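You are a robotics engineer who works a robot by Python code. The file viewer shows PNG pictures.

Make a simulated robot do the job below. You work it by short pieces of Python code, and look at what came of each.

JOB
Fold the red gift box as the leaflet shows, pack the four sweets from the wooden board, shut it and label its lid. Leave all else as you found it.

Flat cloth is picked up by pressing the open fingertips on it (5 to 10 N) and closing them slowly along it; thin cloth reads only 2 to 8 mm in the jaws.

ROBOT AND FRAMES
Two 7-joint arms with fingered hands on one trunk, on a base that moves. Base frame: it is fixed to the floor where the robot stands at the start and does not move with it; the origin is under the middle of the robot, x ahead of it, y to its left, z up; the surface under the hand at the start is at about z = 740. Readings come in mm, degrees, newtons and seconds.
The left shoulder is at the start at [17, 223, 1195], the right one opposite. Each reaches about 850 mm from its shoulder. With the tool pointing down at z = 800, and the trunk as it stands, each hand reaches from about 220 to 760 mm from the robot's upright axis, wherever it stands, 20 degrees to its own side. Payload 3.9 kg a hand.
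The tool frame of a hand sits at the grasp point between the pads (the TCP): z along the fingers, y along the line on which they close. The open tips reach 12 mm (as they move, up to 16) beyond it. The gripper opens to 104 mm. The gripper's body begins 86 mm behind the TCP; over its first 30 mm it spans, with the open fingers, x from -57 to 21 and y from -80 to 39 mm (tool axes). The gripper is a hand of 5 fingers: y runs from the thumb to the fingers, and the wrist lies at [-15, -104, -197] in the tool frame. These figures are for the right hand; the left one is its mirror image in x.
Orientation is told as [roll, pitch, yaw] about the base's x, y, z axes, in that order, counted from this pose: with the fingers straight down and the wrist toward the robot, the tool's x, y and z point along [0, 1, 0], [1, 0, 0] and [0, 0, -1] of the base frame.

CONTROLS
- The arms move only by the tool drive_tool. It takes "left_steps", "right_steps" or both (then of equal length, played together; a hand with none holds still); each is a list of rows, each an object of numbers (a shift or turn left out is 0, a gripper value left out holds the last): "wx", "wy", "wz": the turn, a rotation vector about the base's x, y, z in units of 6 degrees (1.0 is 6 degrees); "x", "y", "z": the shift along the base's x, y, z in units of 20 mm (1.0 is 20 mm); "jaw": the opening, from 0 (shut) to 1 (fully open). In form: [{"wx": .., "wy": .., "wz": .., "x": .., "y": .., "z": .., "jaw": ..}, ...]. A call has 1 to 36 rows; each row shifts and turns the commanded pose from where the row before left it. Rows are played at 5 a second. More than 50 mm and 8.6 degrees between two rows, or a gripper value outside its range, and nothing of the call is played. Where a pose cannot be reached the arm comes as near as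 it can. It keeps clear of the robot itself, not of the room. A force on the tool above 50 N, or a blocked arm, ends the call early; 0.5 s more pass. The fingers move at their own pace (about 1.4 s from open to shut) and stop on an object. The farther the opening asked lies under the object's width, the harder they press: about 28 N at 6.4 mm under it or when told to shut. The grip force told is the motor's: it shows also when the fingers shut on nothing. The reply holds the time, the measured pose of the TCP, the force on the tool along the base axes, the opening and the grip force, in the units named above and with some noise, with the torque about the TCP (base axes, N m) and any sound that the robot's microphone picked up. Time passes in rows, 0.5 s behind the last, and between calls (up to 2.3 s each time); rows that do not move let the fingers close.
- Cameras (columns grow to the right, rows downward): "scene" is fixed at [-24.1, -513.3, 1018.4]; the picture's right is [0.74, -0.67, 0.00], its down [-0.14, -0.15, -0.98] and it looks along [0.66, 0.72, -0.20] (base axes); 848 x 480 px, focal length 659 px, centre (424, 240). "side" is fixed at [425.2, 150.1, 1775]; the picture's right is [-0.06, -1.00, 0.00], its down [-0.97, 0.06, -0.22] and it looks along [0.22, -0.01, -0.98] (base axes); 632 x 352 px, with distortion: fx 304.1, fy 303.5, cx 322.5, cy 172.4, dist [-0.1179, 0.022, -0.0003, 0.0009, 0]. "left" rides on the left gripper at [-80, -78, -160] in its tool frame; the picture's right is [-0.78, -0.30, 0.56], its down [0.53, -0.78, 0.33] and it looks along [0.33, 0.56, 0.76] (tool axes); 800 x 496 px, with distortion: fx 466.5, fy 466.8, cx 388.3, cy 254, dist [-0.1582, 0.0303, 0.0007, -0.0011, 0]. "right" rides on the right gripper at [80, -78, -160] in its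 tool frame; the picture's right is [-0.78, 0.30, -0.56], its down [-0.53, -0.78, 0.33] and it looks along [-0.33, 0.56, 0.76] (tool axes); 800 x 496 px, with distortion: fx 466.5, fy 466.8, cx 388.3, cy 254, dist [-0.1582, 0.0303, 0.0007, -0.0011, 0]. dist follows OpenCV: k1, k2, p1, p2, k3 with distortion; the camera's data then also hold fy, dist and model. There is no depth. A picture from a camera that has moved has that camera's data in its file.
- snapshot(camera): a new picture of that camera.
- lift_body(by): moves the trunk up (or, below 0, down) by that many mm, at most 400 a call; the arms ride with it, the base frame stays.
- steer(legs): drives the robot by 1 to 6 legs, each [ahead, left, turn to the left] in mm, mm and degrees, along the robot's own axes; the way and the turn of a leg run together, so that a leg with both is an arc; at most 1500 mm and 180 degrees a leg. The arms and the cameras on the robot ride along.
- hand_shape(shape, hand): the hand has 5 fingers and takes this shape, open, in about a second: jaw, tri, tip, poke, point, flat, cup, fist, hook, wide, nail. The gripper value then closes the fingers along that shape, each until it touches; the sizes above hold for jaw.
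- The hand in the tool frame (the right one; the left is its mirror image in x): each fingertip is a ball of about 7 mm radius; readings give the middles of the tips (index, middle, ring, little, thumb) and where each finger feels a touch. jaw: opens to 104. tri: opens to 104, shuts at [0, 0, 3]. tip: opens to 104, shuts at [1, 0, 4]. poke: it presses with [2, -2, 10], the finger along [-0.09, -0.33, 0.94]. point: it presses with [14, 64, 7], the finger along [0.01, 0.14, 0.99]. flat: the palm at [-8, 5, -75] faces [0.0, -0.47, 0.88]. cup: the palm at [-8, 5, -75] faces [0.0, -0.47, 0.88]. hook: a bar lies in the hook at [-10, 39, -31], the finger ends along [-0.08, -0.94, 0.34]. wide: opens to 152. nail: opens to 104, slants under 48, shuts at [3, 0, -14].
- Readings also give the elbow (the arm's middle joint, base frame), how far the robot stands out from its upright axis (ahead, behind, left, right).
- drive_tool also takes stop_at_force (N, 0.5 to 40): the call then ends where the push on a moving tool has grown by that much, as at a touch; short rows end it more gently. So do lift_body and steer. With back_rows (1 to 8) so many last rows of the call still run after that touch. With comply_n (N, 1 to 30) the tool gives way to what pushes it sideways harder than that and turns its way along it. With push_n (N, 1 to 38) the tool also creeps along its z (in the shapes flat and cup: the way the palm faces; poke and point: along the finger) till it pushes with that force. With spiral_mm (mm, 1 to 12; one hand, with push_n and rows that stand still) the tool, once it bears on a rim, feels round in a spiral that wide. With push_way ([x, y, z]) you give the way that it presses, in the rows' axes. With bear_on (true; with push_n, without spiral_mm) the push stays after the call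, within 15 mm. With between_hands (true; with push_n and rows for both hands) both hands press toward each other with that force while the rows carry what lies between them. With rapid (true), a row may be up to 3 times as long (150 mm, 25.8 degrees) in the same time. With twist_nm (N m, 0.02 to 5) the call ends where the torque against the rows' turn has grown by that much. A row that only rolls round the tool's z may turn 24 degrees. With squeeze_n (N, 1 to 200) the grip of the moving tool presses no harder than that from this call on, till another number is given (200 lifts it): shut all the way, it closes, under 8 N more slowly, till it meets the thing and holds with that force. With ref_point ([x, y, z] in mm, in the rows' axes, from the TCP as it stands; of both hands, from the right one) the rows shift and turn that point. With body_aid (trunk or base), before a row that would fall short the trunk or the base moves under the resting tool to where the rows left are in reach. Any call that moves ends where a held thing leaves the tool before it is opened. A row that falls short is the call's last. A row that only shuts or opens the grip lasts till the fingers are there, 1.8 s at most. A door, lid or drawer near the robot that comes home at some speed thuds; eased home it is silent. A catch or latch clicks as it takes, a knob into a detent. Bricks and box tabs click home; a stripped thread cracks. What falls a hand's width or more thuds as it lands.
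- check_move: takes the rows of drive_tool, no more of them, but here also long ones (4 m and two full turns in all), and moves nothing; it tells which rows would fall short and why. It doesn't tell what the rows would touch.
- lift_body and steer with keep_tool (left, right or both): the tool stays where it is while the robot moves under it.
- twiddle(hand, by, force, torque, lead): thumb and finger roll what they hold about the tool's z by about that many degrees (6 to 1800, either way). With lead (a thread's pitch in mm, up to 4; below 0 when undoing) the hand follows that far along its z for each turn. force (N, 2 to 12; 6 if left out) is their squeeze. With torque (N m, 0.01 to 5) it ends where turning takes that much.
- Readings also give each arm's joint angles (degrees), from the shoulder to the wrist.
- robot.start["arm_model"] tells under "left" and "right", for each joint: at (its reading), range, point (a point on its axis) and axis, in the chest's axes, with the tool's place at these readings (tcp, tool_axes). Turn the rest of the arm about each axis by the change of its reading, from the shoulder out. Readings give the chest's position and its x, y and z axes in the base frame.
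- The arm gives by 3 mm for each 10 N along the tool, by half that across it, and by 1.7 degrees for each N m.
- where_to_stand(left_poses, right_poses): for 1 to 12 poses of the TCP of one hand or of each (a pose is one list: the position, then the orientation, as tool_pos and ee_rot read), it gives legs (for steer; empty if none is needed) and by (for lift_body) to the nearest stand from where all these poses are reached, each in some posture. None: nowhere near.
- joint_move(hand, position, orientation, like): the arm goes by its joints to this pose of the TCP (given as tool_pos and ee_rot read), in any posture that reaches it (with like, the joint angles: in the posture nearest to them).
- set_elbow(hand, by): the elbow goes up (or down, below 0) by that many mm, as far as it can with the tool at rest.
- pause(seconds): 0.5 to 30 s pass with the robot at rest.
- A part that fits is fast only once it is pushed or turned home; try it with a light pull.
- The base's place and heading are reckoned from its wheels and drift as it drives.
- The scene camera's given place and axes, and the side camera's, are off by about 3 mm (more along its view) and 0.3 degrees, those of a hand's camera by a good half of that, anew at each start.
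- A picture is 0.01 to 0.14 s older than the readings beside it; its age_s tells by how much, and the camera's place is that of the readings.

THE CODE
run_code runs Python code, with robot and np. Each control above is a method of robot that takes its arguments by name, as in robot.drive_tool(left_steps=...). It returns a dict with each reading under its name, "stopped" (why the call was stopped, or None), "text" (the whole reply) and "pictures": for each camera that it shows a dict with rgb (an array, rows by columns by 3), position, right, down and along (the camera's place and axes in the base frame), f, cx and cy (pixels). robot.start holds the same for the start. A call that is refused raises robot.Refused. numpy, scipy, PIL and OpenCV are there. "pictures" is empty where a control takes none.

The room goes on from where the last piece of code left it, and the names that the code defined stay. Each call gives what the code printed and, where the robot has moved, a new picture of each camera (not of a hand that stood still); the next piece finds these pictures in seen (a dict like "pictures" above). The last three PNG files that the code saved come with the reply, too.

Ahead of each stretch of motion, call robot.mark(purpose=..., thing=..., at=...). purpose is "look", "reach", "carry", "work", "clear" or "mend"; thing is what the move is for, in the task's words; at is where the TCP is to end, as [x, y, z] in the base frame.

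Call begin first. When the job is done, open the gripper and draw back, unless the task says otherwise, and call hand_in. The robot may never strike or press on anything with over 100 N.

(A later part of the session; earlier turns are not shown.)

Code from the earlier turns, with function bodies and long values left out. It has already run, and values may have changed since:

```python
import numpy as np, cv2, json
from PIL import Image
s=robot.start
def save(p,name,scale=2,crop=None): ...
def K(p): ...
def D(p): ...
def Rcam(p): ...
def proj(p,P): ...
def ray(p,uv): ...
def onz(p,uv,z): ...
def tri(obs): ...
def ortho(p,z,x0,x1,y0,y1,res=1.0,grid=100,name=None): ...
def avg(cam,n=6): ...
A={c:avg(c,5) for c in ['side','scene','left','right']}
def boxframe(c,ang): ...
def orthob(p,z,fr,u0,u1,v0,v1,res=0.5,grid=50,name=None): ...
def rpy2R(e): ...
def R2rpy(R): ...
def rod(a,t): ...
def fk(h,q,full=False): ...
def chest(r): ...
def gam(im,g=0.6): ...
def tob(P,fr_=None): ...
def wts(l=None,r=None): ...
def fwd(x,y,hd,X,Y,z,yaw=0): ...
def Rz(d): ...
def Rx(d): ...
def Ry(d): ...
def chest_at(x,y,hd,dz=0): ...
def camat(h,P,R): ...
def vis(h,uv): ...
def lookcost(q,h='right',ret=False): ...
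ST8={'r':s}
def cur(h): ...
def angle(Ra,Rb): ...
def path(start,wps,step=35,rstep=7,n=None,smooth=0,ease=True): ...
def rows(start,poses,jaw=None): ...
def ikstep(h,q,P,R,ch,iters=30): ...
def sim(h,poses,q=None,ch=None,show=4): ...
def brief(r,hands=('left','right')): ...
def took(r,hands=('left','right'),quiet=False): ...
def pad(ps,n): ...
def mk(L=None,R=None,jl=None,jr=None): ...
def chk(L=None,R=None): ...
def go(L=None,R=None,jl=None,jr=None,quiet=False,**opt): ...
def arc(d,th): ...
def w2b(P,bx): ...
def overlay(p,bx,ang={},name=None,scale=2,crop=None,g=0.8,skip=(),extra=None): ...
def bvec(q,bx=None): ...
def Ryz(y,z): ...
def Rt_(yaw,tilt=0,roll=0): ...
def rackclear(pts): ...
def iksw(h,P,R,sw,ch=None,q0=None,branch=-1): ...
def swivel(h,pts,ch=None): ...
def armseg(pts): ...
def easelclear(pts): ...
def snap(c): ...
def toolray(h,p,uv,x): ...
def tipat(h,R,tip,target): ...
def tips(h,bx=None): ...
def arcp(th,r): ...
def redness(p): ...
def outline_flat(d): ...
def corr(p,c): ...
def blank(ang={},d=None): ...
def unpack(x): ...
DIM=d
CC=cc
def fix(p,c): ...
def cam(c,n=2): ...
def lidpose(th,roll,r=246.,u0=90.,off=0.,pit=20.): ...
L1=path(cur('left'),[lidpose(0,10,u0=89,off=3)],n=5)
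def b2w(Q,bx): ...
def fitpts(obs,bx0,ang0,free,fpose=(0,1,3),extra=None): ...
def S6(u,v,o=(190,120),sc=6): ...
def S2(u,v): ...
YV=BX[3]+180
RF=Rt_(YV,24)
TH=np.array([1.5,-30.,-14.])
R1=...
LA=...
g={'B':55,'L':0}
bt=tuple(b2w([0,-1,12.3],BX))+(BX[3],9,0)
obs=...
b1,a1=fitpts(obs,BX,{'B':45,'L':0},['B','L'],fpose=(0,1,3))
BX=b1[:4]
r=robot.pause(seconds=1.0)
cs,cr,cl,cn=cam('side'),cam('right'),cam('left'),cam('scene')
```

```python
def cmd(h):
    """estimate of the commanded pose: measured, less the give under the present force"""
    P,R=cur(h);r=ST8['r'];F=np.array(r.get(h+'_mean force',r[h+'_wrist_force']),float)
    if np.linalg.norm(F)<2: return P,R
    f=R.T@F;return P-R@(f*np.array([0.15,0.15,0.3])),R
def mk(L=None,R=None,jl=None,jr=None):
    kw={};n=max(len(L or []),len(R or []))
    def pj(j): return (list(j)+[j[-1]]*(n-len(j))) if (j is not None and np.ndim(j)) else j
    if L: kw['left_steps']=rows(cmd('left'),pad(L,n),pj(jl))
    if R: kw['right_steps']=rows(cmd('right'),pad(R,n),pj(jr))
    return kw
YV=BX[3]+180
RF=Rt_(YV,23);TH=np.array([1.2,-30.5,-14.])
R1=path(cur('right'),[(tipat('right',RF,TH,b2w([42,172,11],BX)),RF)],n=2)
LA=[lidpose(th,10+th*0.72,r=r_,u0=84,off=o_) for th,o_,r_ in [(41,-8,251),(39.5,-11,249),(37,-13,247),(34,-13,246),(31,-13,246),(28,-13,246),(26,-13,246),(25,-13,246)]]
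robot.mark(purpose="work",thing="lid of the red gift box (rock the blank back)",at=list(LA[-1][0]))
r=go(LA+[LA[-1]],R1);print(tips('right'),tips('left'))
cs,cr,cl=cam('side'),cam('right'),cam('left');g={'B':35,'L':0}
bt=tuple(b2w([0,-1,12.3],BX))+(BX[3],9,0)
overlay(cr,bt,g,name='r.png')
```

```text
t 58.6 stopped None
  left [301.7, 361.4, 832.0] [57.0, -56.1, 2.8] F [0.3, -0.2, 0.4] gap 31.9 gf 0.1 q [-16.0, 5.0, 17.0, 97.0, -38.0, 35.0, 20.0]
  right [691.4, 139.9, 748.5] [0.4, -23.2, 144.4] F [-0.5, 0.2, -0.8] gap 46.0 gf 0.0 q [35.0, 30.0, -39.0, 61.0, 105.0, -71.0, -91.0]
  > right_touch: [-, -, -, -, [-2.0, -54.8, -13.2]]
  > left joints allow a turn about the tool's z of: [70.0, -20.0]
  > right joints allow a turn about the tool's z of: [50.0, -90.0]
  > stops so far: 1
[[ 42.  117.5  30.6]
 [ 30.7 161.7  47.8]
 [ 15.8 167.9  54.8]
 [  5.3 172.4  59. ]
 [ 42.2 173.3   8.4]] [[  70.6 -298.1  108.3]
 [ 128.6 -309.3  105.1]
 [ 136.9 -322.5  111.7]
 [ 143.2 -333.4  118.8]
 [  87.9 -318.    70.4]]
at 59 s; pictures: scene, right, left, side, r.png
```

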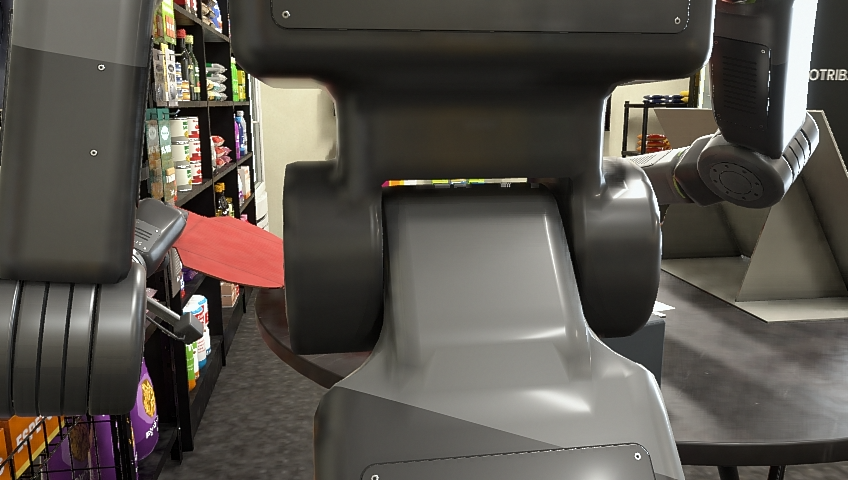

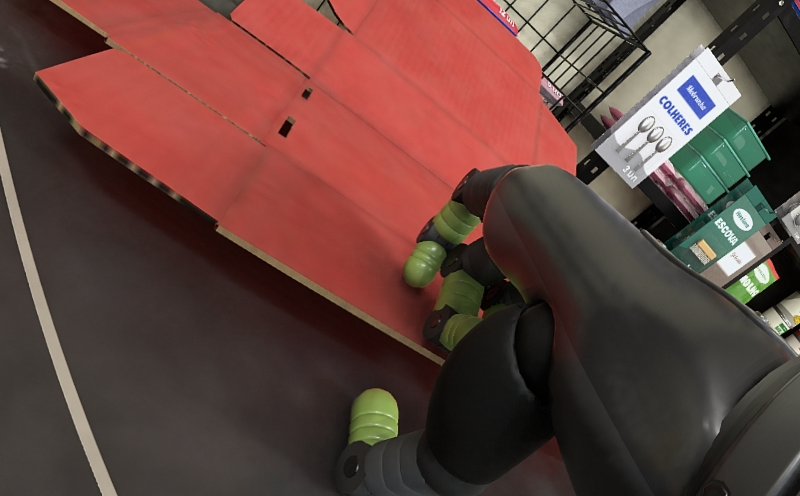

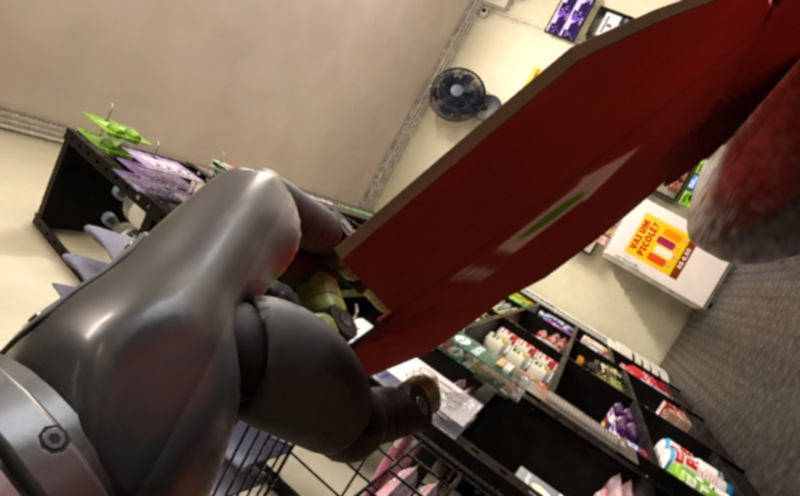

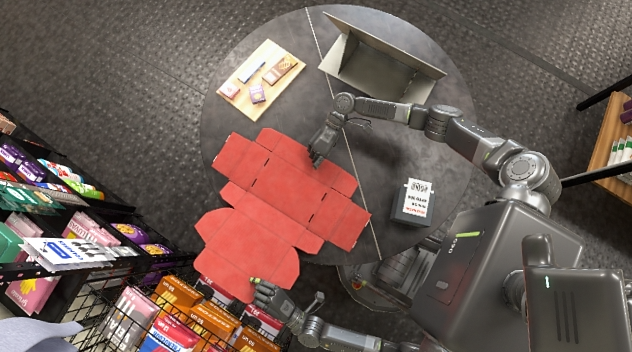

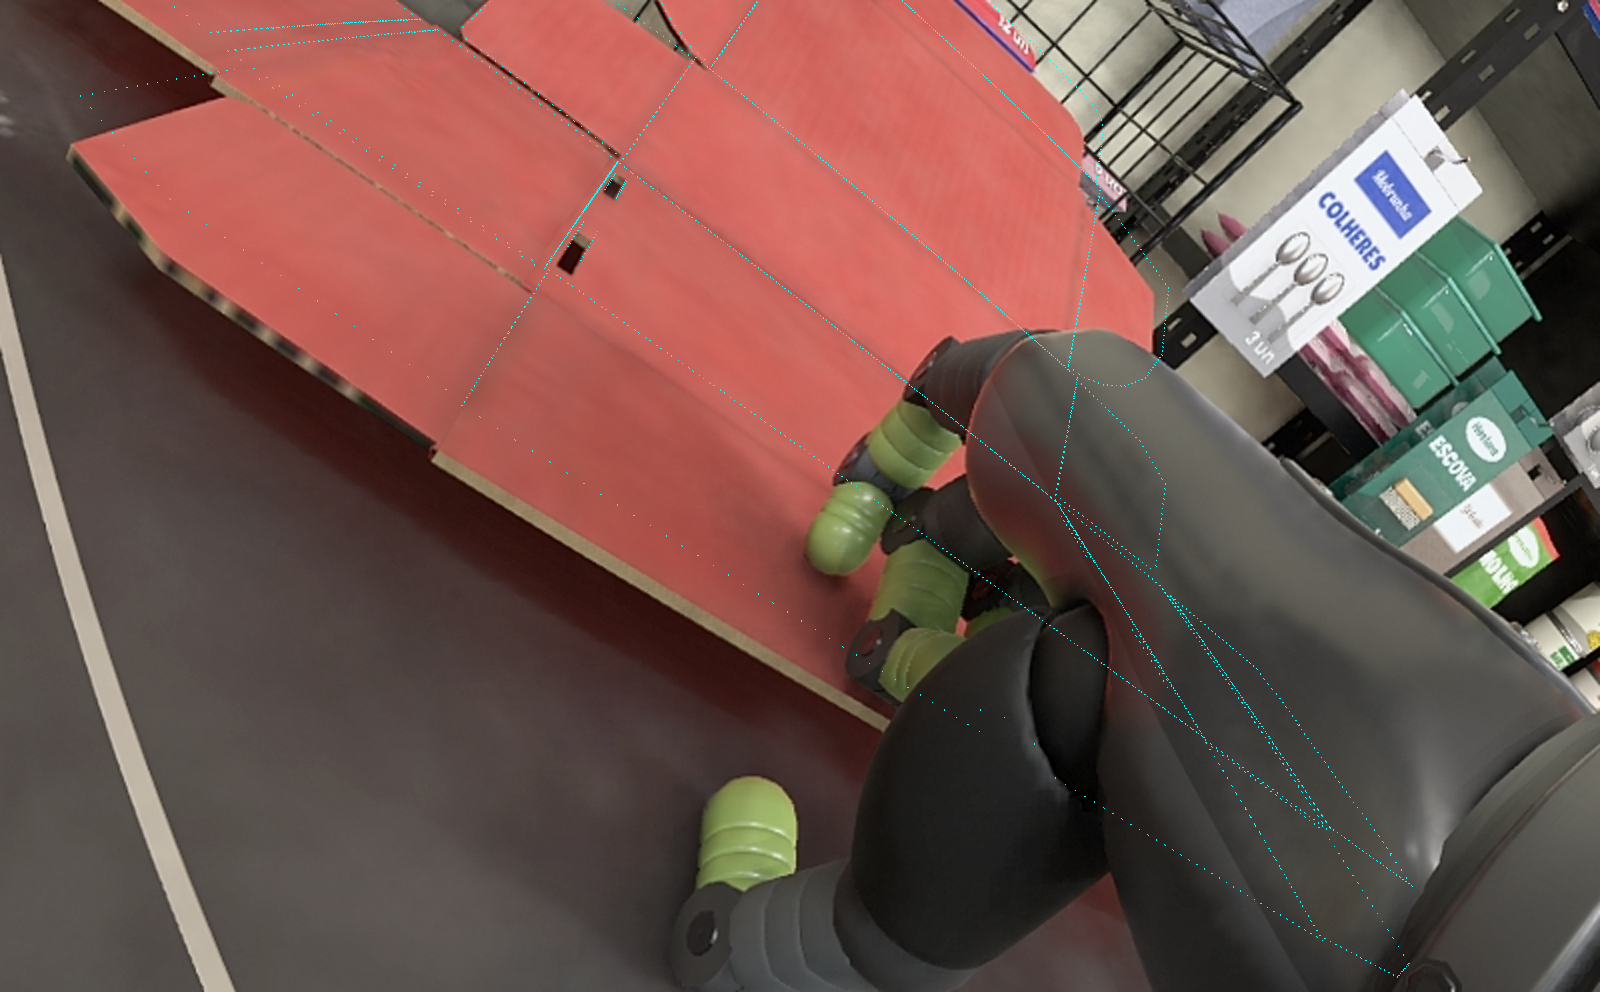

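```python
def tipsfor(shape,g):
    hh=g/2+7.3
    cur3=[[-9.5,-4,-47],[-25,-7.4,-55],[-36.5,-8.5,-61]]
    if shape=='jaw':
        f=g/104;return np.array([[6,hh,3.5],[-11,hh,4],[-27.5,hh+1,0],[-42.5,10+47*f,-12-7*f],[0,-hh,2.7]])
    if shape=='tri': return np.array([[8,hh,3.5],[-9,hh,4],cur3[1],cur3[2],[0,-hh,2.7]])
    z=3.5 if shape=='tip' else (-14 if g<=48 else -14+16*(g-48)/56)
    return np.array([[1,hh,z]]+cur3+[[1,-hh,z]])
def twolink(a,b,l1,l2,side):
    d=b-a;L=np.linalg.norm(d);e=d/L
    if L>=l1+l2: return a+e*L*l1/(l1+l2)
    x=(l1*l1-l2*l2+L*L)/(2*L);n=np.array([0,e[2],-e[1]])*side;n/=np.linalg.norm(n)
    return a+e*x+n*np.sqrt(max(0,l1*l1-x*x))
def handpts(h,shape,g,T=None):
    T=tipsfor(shape,g) if T is None else np.array(T,float)*([1,1,1] if h=='right' else [-1,1,1])
    C=[('wrist',(-15,-104,-197),(-15,-104,-197),56,56),('flange',(-15,-85,-172),(-15,-62,-140),36,36),('cam',(82,-80,-166),(82,-80,-166),26,26),('cam',(15,-80,-165),(80,-80,-165),10,10),
       ('thbase',(6,-32,-105),(4,-50,-66),18,17)]
    for x in (-42,-18,8): C.append(('palm',(x*0.7-5,-42,-118),(x,22,-86),17,15))
    for i,(x,m) in enumerate([(10,(28,-80)),(-9,(32,-80)),(-28,(28,-80)),(-46,(20,-84))]):
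        M=np.array([x,m[0],m[1]],float);t=T[i]
        if t[2]<-35:
            pip=np.array([x,m[0]+10,m[1]+38.]);dip=np.array([(x+t[0])/2,t[1]+18,t[2]+12])
        else:
            pip=twolink(M,t,42,44 if shape!='nail' else 41,1);dip=(pip+t)/2+np.array([0,2,1.])
        nm='f%d'%i;C+=[(nm,M,pip,10,9.5),(nm,pip,dip,9,8.5),(nm,dip,t,8,7.3)]
    M=np.array([4,-50,-66.]);t=T[4];ip=twolink(M,t,42,31,-1);C+=[('th',M,ip,12,10),('th',ip,t,10,7.6)]
    P=[];Rr=[];N=[]
    for nm,a,b,r1,r2 in C:
        a,b=np.array(a,float),np.array(b,float);n=max(1,int(np.linalg.norm(b-a)/7)+1)
        for f in (np.linspace(0,1,n+1) if np.linalg.norm(b-a)>0 else [0]): P.append(a+(b-a)*f);Rr.append(r1+(r2-r1)*f);N.append(nm)
    P=np.array(P)
    if h=='left': P[:,0]*=-1
    return P,np.array(Rr),np.array(N)
from matplotlib.path import Path as MPath
def paneldist(Pw,bx,ang,skip=()):
    pl,fr_=blank(ang);out={}
    for k,q in pl.items():
        if k.startswith('slot') or k in skip: continue
        qw=b2w(q,bx);o=qw[0];e1=qw[1]-o;e1/=np.linalg.norm(e1);n=np.cross(qw[1]-o,qw[2]-o);n/=np.linalg.norm(n);e2=np.cross(n,e1)
        q2=(qw-o)@np.c_[e1,e2];p2=(Pw-o)@np.c_[e1,e2];hn=(Pw-o)@n
        a=q2;b=np.roll(q2,-1,0);ab=b-a;t=np.clip(((p2[:,None]-a)*ab).sum(2)/(ab*ab).sum(1),0,1);de=np.linalg.norm(p2[:,None]-a-t[...,None]*ab,axis=2).min(1)
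        de[MPath(q2).contains_points(p2)]=0;out[k]=np.hypot(de,hn)
    return out
def clear(h,pose,shape,g,bx,ang,thr=8,skip=(),T=None,table=True):
    P,Rr,N=handpts(h,shape,g,T);Pw=pose[0]+P@pose[1].T;o=[]
    for k,d_ in paneldist(Pw,bx,ang,skip).items():
        c=d_-Rr-1
        for nm in set(N[c<thr]): o.append((round(float(c[N==nm].min())),str(nm),k))
    if table:
        ins=np.hypot(Pw[:,0]-851,Pw[:,1]-62)<515+Rr;c=np.where(ins,Pw[:,2]-740-Rr,99)
        for nm in set(N[c<thr]): o.append((round(float(c[N==nm].min())),str(nm),'table'))
    return sorted(o)
def handhand(pl_,sl,gl,pr_,sr,gr):
    P,Rr,N=handpts('left',sl,gl);Q,Rq,Nq=handpts('right',sr,gr)
    d=np.linalg.norm((pl_[0]+P@pl_[1].T)[:,None]-(pr_[0]+Q@pr_[1].T)[None],axis=2)-Rr[:,None]-Rq[None];i,j=np.unravel_index(d.argmin(),d.shape)
    return round(float(d.min())),str(N[i]),str(Nq[j])
def drawhand(p,h,pose,shape,g,name,T=None):
    im=cv2.resize(gam(p['rgb'],0.6),None,fx=2,fy=2,interpolation=cv2.INTER_CUBIC);P,Rr,N=handpts(h,shape,g,T);Pw=pose[0]+P@pose[1].T
    for w,r_,uv in zip(Pw,Rr,proj(p,Pw)):
        z=(w-p['position'])@p['along']
        if z>30 and uv[0]>-1e3: cv2.circle(im,(int(uv[0]*2),int(uv[1]*2)),int(2*r_*p['f']/z),(0,255,255),1)
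    Image.fromarray(im).save(name)
drawhand(cr,'right',cur('right'),'nail',46,'r.png')
drawhand(fix(A['scene'],'scene')|{'position':A['scene']['position']},'left',(np.array(s['left_tool_pos']),rpy2R(s['left_ee_rot'])),'jaw',104,'a.png')
RLH=Rt_(56);PLH=b2w([98,-18,14],BX)
L1=path(cur('left'),[lidpose(32,10+32*0.72,r=247,u0=86,off=-8),lidpose(35,35,r=256,u0=140,off=-6),(b2w([165,-275,230],BX),Rt_(50,50)),(b2w([130,-90,130],BX),Rt_(56,12)),(PLH+[0,0,30],RLH),(PLH,RLH)],smooth=1,step=35)
for i,p_ in enumerate(L1): print(i,w2b(p_[0],BX).round(),clear('left',p_,'tip',30,BX,{'B':37})[:3])
o=sim('left',L1,show=3);chk(L1)
```

```text
Traceback (most recent call last):
  File "code44", line 35, in <module>
    from matplotlib.path import Path as MPath
ModuleNotFoundError: No module named 'matplotlib'
at 59 s; pictures: none, as the robot has not moved
```

```python
def inpoly(q2,p2):
    a=q2;b=np.roll(q2,-1,0);y=p2[:,1:2];x=p2[:,0:1]
    c=((a[:,1]>y)!=(b[:,1]>y))&(x<(b[:,0]-a[:,0])*(y-a[:,1])/(b[:,1]-a[:,1]+1e-12)+a[:,0])
    return c.sum(1)%2==1
def paneldist(Pw,bx,ang,skip=()):
    pl,fr_=blank(ang);out={}
    for k,q in pl.items():
        if k.startswith('slot') or k in skip: continue
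        qw=b2w(q,bx);o=qw[0];e1=qw[1]-o;e1/=np.linalg.norm(e1);n=np.cross(qw[1]-o,qw[2]-o);n/=np.linalg.norm(n);e2=np.cross(n,e1)
        q2=(qw-o)@np.c_[e1,e2];p2=(Pw-o)@np.c_[e1,e2];hn=(Pw-o)@n
        a=q2;b=np.roll(q2,-1,0);ab=b-a;t=np.clip(((p2[:,None]-a)*ab).sum(2)/(ab*ab).sum(1),0,1);de=np.linalg.norm(p2[:,None]-a-t[...,None]*ab,axis=2).min(1)
        de[inpoly(q2,p2)]=0;out[k]=np.hypot(de,hn)
    return out
def clear(h,pose,shape,g,bx,ang,thr=8,skip=(),T=None,table=True):
    P,Rr,N=handpts(h,shape,g,T);Pw=pose[0]+P@pose[1].T;o=[]
    for k,d_ in paneldist(Pw,bx,ang,skip).items():
        c=d_-Rr-1
        for nm in set(N[c<thr]): o.append((round(float(c[N==nm].min())),str(nm),k))
    if table:
        ins=np.hypot(Pw[:,0]-851,Pw[:,1]-62)<515+Rr;c=np.where(ins,Pw[:,2]-740-Rr,99)
        for nm in set(N[c<thr]): o.append((round(float(c[N==nm].min())),str(nm),'table'))
    return sorted(o)
def handhand(pl_,sl,gl,pr_,sr,gr):
    P,Rr,N=handpts('left',sl,gl);Q,Rq,Nq=handpts('right',sr,gr)
    d=np.linalg.norm((pl_[0]+P@pl_[1].T)[:,None]-(pr_[0]+Q@pr_[1].T)[None],axis=2)-Rr[:,None]-Rq[None];i,j=np.unravel_index(d.argmin(),d.shape)
    return round(float(d.min())),str(N[i]),str(Nq[j])
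def drawhand(p,h,pose,shape,g,name,T=None,sc=2,crop=None):
    im=cv2.resize(gam(p['rgb'],0.6),None,fx=sc,fy=sc,interpolation=cv2.INTER_CUBIC);P,Rr,N=handpts(h,shape,g,T);Pw=pose[0]+P@pose[1].T
    for w,r_,uv in zip(Pw,Rr,proj(p,Pw)):
        z=(w-p['position'])@p['along']
        if z>60 and uv[0]>-1e3: cv2.circle(im,(int(uv[0]*sc),int(uv[1]*sc)),int(sc*r_*p['f']/z),(0,255,255),1)
    if crop: im=im[crop[1]*sc:crop[3]*sc,crop[0]*sc:crop[2]*sc]
    Image.fromarray(im).save(name)
drawhand(cr,'right',cur('right'),'nail',46,'r.png')
drawhand(corr(A['scene'],CC['scene']),'left',(np.array(s['left_tool_pos']),rpy2R(s['left_ee_rot'])),'jaw',104,'a.png',sc=5,crop=(50,0,280,210))
RLH=Rt_(56);PLH=b2w([98,-18,14],BX)
L1=path(cur('left'),[lidpose(32,10+32*0.72,r=247,u0=86,off=-8),lidpose(35,35,r=256,u0=140,off=-6),(b2w([165,-275,230],BX),Rt_(50,50)),(b2w([130,-90,130],BX),Rt_(56,12)),(PLH+[0,0,30],RLH),(PLH,RLH)],smooth=1,step=35)
for i,p_ in enumerate(L1): print(i,w2b(p_[0],BX).round(),clear('left',p_,'tip',30,BX,{'B':37})[:3])
o=sim('left',L1,show=3);chk(L1)
```

```text
0 [  88. -300.  107.] [(-5, 'f0', 'K'), (-3, 'f1', 'K'), (-3, 'f2', 'K')]
1 [ 104. -294.  125.] [(-8, 'f0', 'K'), (5, 'f0', 'L')]
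2 [ 127. -291.  139.] [(1, 'f0', 'K')]
3 [ 142. -289.  153.] []
4 [ 148. -287.  168.] []
5 [ 152. -284.  184.] []
6 [ 156. -281.  199.] []
7 [ 161. -278.  214.] []
8 [ 162. -268.  222.] []
9 [ 159. -245.  214.] []
10 [ 154. -216.  198.] []
11 [ 148. -186.  182.] []
12 [ 143. -156.  166.] []
13 [ 137. -126.  150.] []
14 [131. -98. 132.] []
15 [122. -74. 110.] []
16 [113. -52.  85.] []
17 [105. -33.  59.] []
18 [ 99. -21.  34.] []
19 [ 98. -18.  14.] [(2, 'f0', 'base'), (2, 'th', 'Sp'), (2, 'th', 'base')]
left 0 [-18.   5.  16. 101. -39.  32.  20.] err 0 0 elbow [ 60. -95. 883.]
left 3 [-30.   8.  15. 119. -41.  23.  26.] err 0 0 elbow [  11. -139.  912.]
left 6 [-38.  25.  10. 135. -32.  -5.  46.] err 0 0 elbow [ -74. -101.  955.]
left 9 [-33.  40.   2. 144. -18. -34.  52.] err 16 2 elbow [-105.  -25.  979.]
left 12 [ -4.  29. -27. 142. -14. -71.  40.] err 0 0 elbow [  7.  35. 906.]
left 15 [  9.  12. -37. 126. -14. -88.  37.] err 0 0 elbow [125.  39. 878.]
left 18 [ 13.   4. -39. 106. -13. -83.  39.] err 0 0 elbow [177.  33. 878.]
left 19 [ 12.   4. -40. 102. -14. -80.  40.] err 0 0 elbow [176.  30. 878.]
check: left hand would fall short: row 10, 11, 12, 13, 14 (row 10: joint 4 at its end (1 is at the shoulder); short by 16.0 mm and 4.0 degrees; another posture of the arm reaches the last pose; with body_aid the robot looks for a place from which the rows are in reach)
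left fingertips at the last pose, as now bent (base frame): [[542.0, 201.0, 753.0], [520.0, 184.0, 804.0], [506.0, 190.0, 812.0], [495.0, 195.0, 819.0], [517.0, 163.0, 753.0]]
at 59 s; pictures: scene, side, r.png, a.png
```

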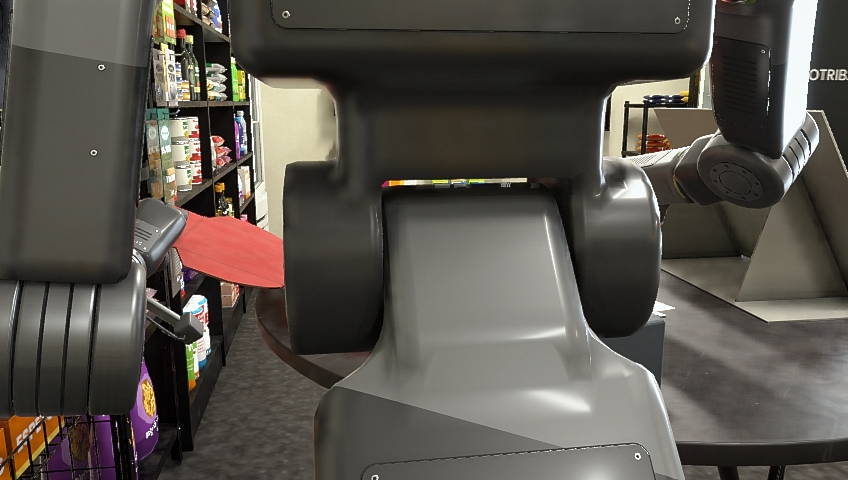

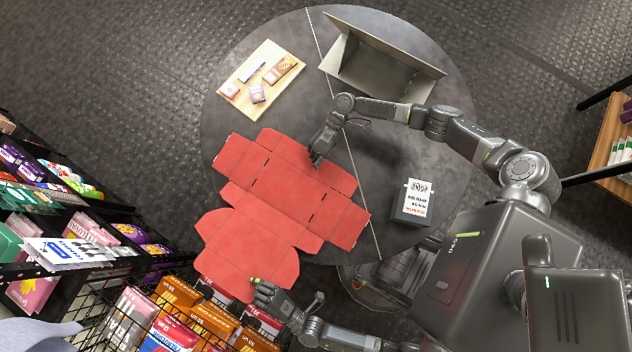

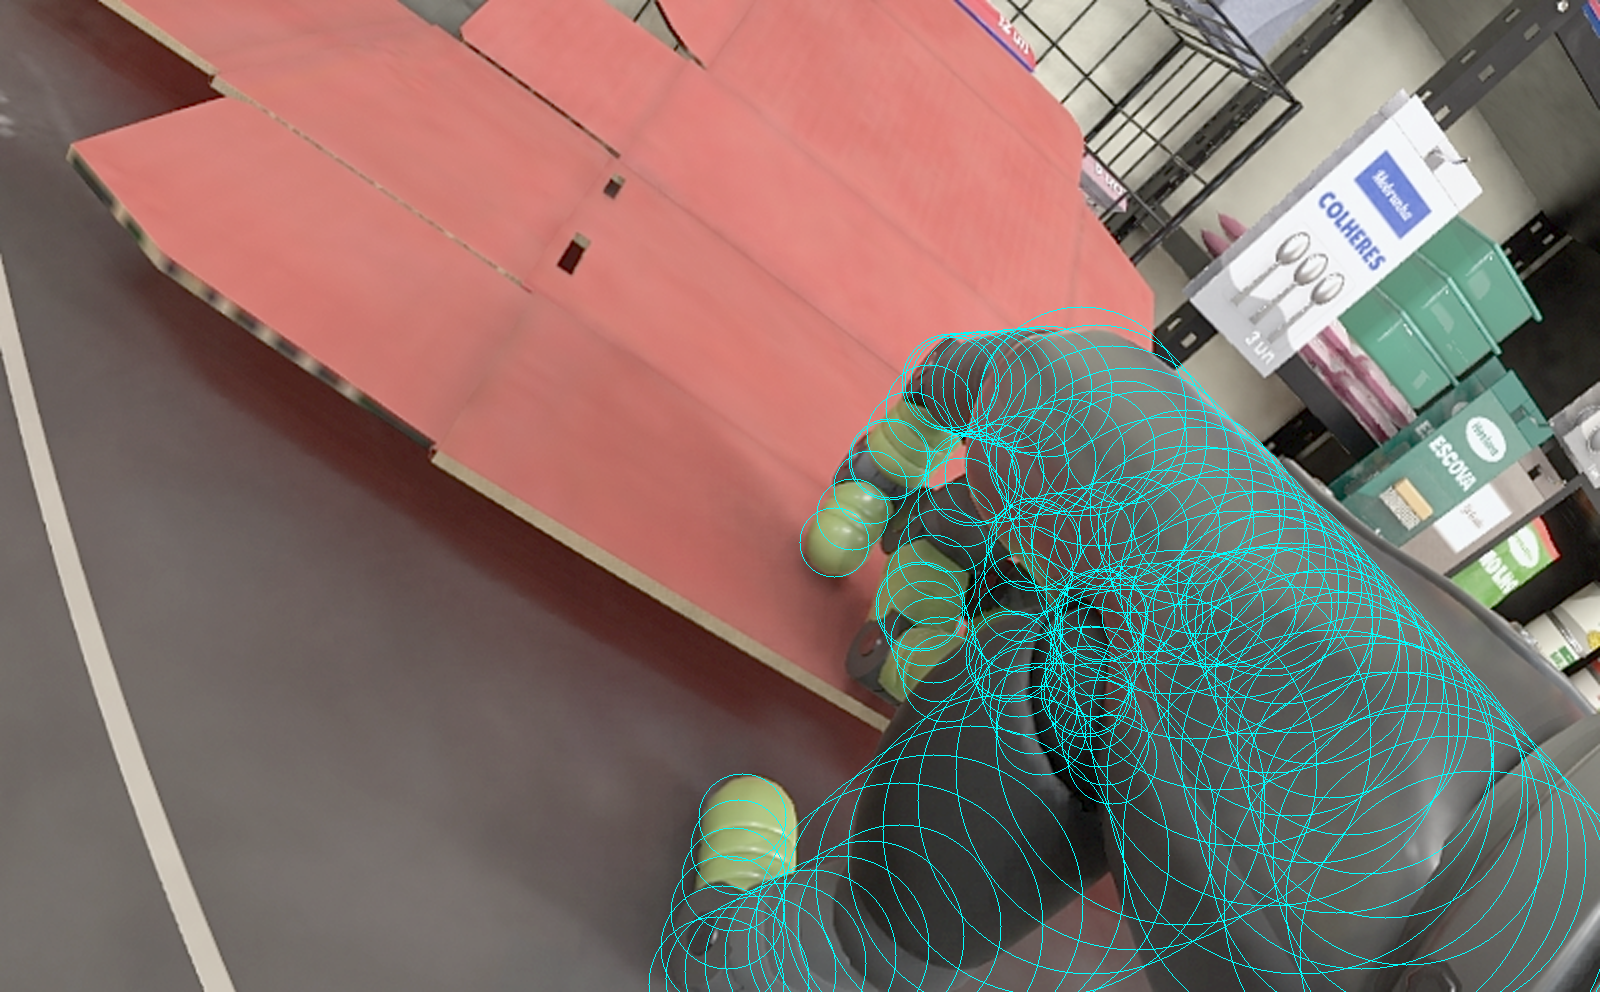

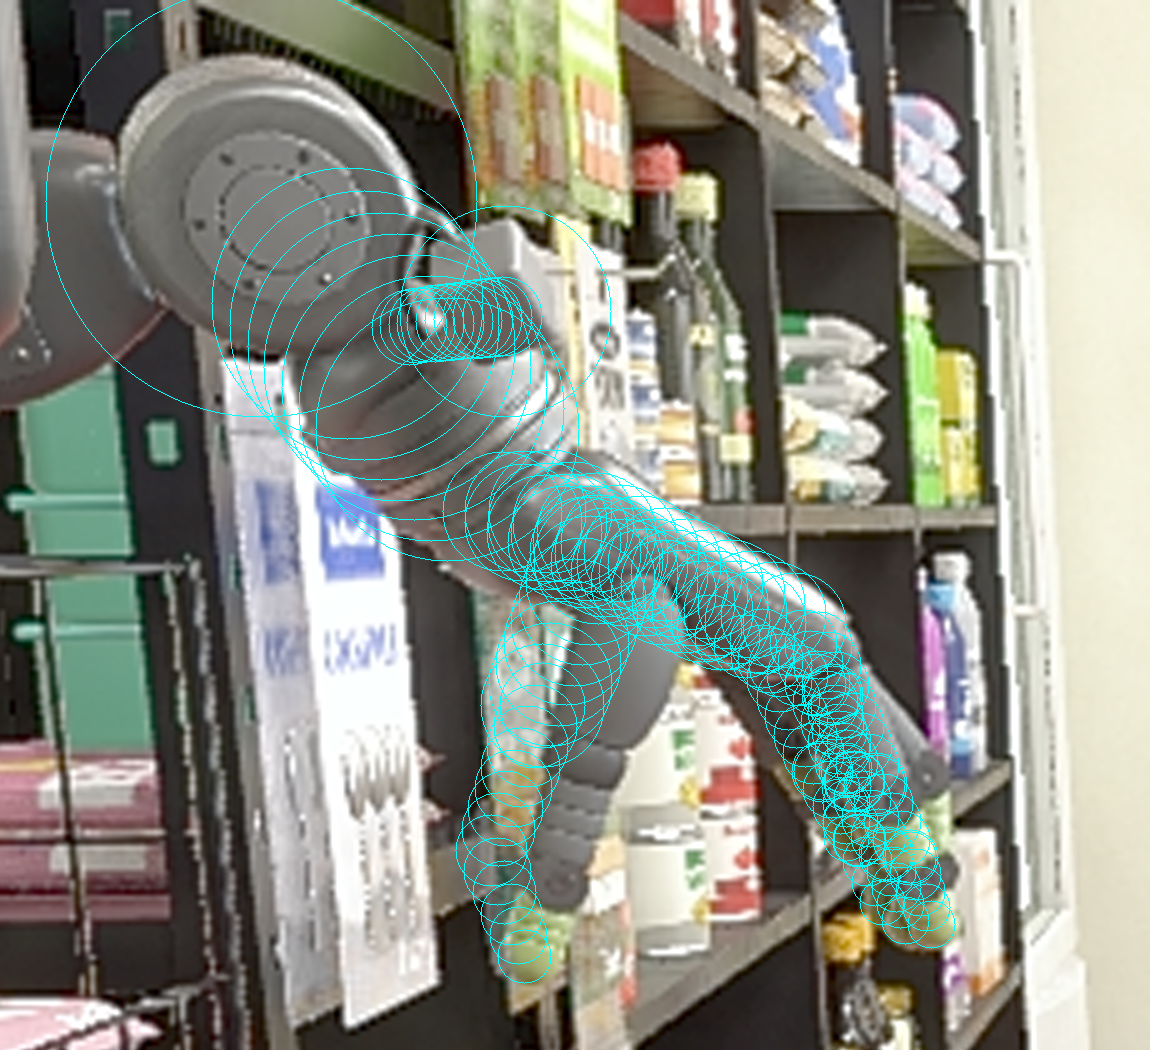

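```python
def handpts(h,shape,g,T=None):
    T=tipsfor(shape,g) if T is None else np.array(T,float)*([1,1,1] if h=='right' else [-1,1,1])
    C=[('wrist',(-15,-104,-197),(-15,-104,-197),48,48),('flange',(-15,-85,-172),(-15,-58,-136),34,33),('cam',(82,-80,-166),(82,-80,-166),23,23),('cam',(15,-80,-165),(80,-80,-165),10,10),
       ('thbase',(8,-22,-100),(6,-34,-72),17,16)]
    for x in (-42,-18,8): C.append(('palm',(x*0.7-5,-40,-118),(x,26,-86),17,15))
    for i,(x,m) in enumerate([(10,(32,-78)),(-9,(35,-78)),(-28,(32,-78)),(-46,(24,-82))]):
        M=np.array([x,m[0],m[1]],float);t=T[i]
        if t[2]<-35:
            pip=np.array([x,m[0]+0,m[1]+42.]);dip=np.array([(x+t[0])/2,t[1]+14,t[2]+18])
        else:
            pip=twolink(M,t,44,43 if shape!='nail' else 41,1);dip=(pip+t)/2+np.array([0,3,1.5])
        nm='f%d'%i;C+=[(nm,M,pip,10,9.5),(nm,pip,dip,9,8.5),(nm,dip,t,8,7.3)]
    M=np.array([6,-36,-64.]);t=T[4];ip=twolink(M,t,38,31,-1);C+=[('th',M,ip,12,10),('th',ip,t,10,7.6)]
    P=[];Rr=[];N=[]
    for nm,a,b,r1,r2 in C:
        a,b=np.array(a,float),np.array(b,float);n=max(1,int(np.linalg.norm(b-a)/7)+1)
        for f in (np.linspace(0,1,n+1) if np.linalg.norm(b-a)>0 else [0]): P.append(a+(b-a)*f);Rr.append(r1+(r2-r1)*f);N.append(nm)
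    P=np.array(P)
    if h=='left': P[:,0]*=-1
    return P,np.array(Rr),np.array(N)
L1=path(cur('left'),[lidpose(32,10+32*0.72,r=247,u0=86,off=-8),lidpose(35,35,r=256,u0=135,off=-6),(b2w([135,-280,200],BX),Rt_(50,58)),(b2w([85,-210,205],BX),Rt_(52,40)),(b2w([70,-80,110],BX),Rt_(56,12)),(PLH+[0,0,25],RLH),(PLH,RLH)],smooth=1,step=35)
for i,p_ in enumerate(L1): print(i,w2b(p_[0],BX).round(),clear('left',p_,'tip',30,BX,{'B':37})[:3])
o=sim('left',L1,show=3);chk(L1)
def frontpose(phi,r=63,u0=27,tilt=23,g=46):
    f=np.radians(phi);c=np.array([u0,DIM['b']+r*np.cos(f)+9.5*np.sin(f),-1+r*np.sin(f)-9.5*np.cos(f)]);R=Rt_(BX[3]+180,tilt)
    return tipat('right',R,[1.2,-(g/2+7.5),-14],b2w(c,BX)),R
for phi in [20,40,60,80,100,120,140,160,168]:
    tl=np.interp(phi,[20,60,100,140],[23,10,10,22]);p_=frontpose(phi,tilt=tl)
    print(phi,clear('right',p_,'nail',46,BX,{'B':37,'F':phi}),handhand((PLH-[0,0,3],RLH),'tip',4,p_,'nail',46),clear('left',(PLH-[0,0,3],RLH),'tip',4,BX,{'B':37,'F':phi},skip=('base',),table=False))
```

```text
0 [  88. -300.  107.] [(-10, 'f0', 'K'), (-6, 'f1', 'K'), (-1, 'f0', 'L')]
1 [ 104. -294.  125.] [(-8, 'f0', 'K'), (6, 'f0', 'L')]
2 [ 125. -292.  140.] [(-1, 'f0', 'K')]
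3 [ 134. -290.  151.] []
4 [ 135. -288.  162.] []
5 [ 135. -285.  173.] []
6 [ 135. -283.  184.] []
7 [ 133. -278.  193.] []
8 [ 123. -264.  200.] []
9 [ 107. -240.  203.] []
10 [  91. -214.  200.] []
11 [  83. -186.  187.] []
12 [  79. -159.  168.] []
13 [  76. -132.  148.] []
14 [  73. -104.  128.] []
15 [ 74. -79. 106.] []
16 [ 81. -56.  83.] []
17 [ 90. -36.  57.] []
18 [ 96. -22.  34.] []
19 [ 98. -18.  14.] [(2, 'f0', 'base'), (2, 'th', 'Sp'), (2, 'th', 'base')]
left 0 [-18.   5.  16. 101. -39.  32.  20.] err 0 0 elbow [ 60. -95. 883.]
left 3 [-29.   8.  15. 117. -40.  24.  26.] err 0 0 elbow [  17. -133.  907.]
left 6 [-32.  19.  11. 127. -32.   5.  44.] err 0 0 elbow [ -35. -106.  927.]
left 9 [-20.  36.  -5. 136. -20. -31.  50.] err 0 0 elbow [-64.  -1. 942.]
left 12 [  5.  29. -27. 133. -11. -65.  41.] err 0 0 elbow [ 34.  72. 906.]
left 15 [ 15.  13. -36. 118. -11. -82.  38.] err 0 0 elbow [137.  69. 887.]
left 18 [ 15.   5. -41. 105. -11. -84.  41.] err 0 0 elbow [176.  44. 881.]
left 19 [ 14.   5. -41. 102. -13. -80.  42.] err 0 0 elbow [173.  39. 879.]
check: every row is in reach
left fingertips at the last pose, as now bent (base frame): [[542.0, 201.0, 753.0], [520.0, 183.0, 804.0], [506.0, 189.0, 812.0], [495.0, 195.0, 819.0], [517.0, 163.0, 754.0]]
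20 [(2, 'th', 'F'), (6, 'th', 'table')] (68, 'f0', 'f0') [(7, 'th', 'Sp')]
40 [(1, 'th', 'F')] (54, 'f0', 'f0') [(7, 'th', 'Sp')]
60 [(1, 'th', 'F')] (37, 'f0', 'f0') [(7, 'th', 'Sp')]
80 [(1, 'th', 'F')] (25, 'palm', 'f0') [(7, 'th', 'Sp')]
100 [(1, 'th', 'F')] (18, 'palm', 'f0') [(7, 'th', 'Sp')]
120 [(0, 'th', 'F')] (18, 'f1', 'f0') [(7, 'th', 'Sp')]
140 [(0, 'th', 'F')] (16, 'f1', 'f0') [(7, 'th', 'Sp')]
160 [(0, 'th', 'F')] (13, 'f1', 'f0') [(7, 'th', 'Sp')]
168 [(0, 'th', 'F')] (10, 'palm', 'palm') [(7, 'th', 'Sp')]
at 59 s; pictures: scene, side
```

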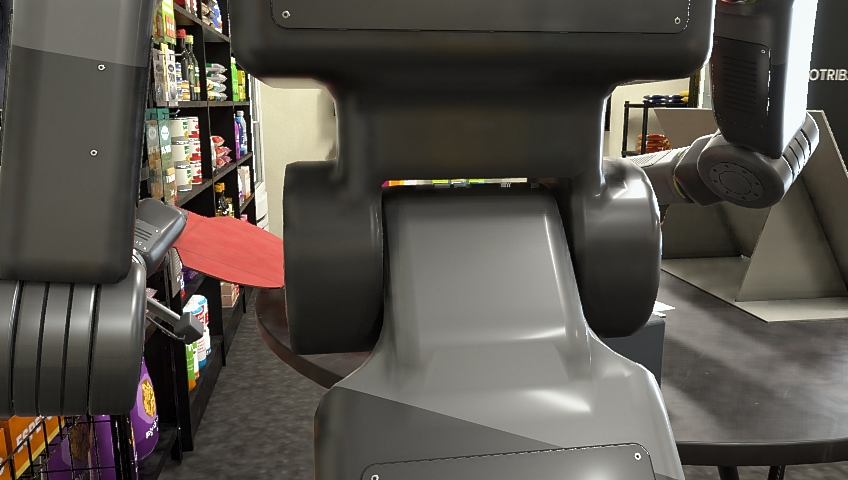

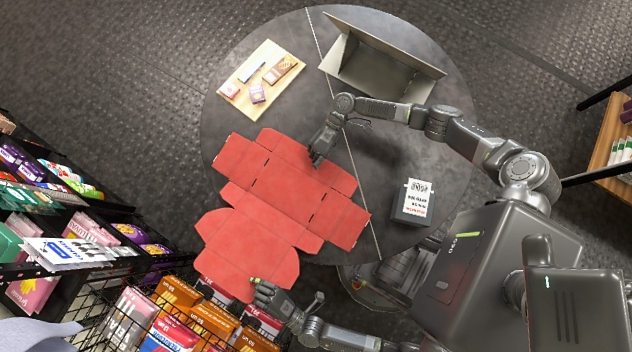

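```python
R1=path(cur('right'),[(tipat('right',RF,TH,b2w([28,142,13],BX)),RF)],n=3)
L1=path(cur('left'),[lidpose(31,10+31*0.72,r=247,u0=86,off=-6),lidpose(33,34,r=256,u0=135,off=-3),(b2w([135,-280,200],BX),Rt_(50,58)),(b2w([85,-210,205],BX),Rt_(52,40)),(b2w([70,-80,115],BX),Rt_(56,12)),(PLH+[0,0,30],RLH),(PLH+[0,0,12],RLH),(PLH,RLH)],smooth=1,step=35)
L1=[cur('left')]*3+L1
robot.mark(purpose="reach",thing="base of the red gift box (hold it down)",at=list(PLH))
r=go(L1,R1,jl=[None]*11+[0.06]*(len(L1)-11),quiet=True)
r=took(robot.drive_tool(left_steps=[{}]*4,push_n=18,bear_on=True));print(tips('left'),tips('right'))
cs,cr,cl=cam('side'),cam('right'),cam('left');g={'B':37,'F':18}
overlay(cr,BX,g,name='r.png');overlay(cl,BX,g,name='l.png')
```

```text
t 65.1 stopped None
  left [530.6, 185.7, 755.8] [-0.1, -0.3, 56.3] F [-3.1, -1.2, 16.5] gap 6.2 gf 0.1 q [18.0, 10.0, -48.0, 102.0, -9.0, -82.0, 49.0]
  right [674.8, 167.6, 754.6] [0.0, -22.9, 145.3] F [1.3, 1.1, -4.1] gap 46.3 gf 0.1 q [38.0, 26.0, -40.0, 59.0, 103.0, -70.0, -90.0]
  > left_mean force: [-2.32, -0.24, 13.92]
  > left_still pressing with: 18
  > left_touch: [[-4.5, 12.3, 11.6], -, -, -, [-2.8, -15.4, 11.8]]
  > right_mean force: [0.73, 0.44, -4.11]
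  > right_touch: [-, -, -, -, [1.4, -26.6, -18.6]]
  > left joints allow a turn about the tool's z of: [230.0, -40.0]
  > stops so far: 1
[[ 85.4 -18.1   9.9]
 [100.  -27.8  60.8]
 [103.6 -44.1  68.5]
 [104.7 -54.6  75.6]
 [106.4 -20.3  10.9]] [[ 29.2  87.9  36.6]
 [ 17.5 131.9  54.1]
 [  2.6 137.9  61.2]
 [ -7.9 142.2  65.5]
 [ 28.7 143.5  12.8]]
at 65 s; pictures: scene, right, left, side, r.png, l.png
```

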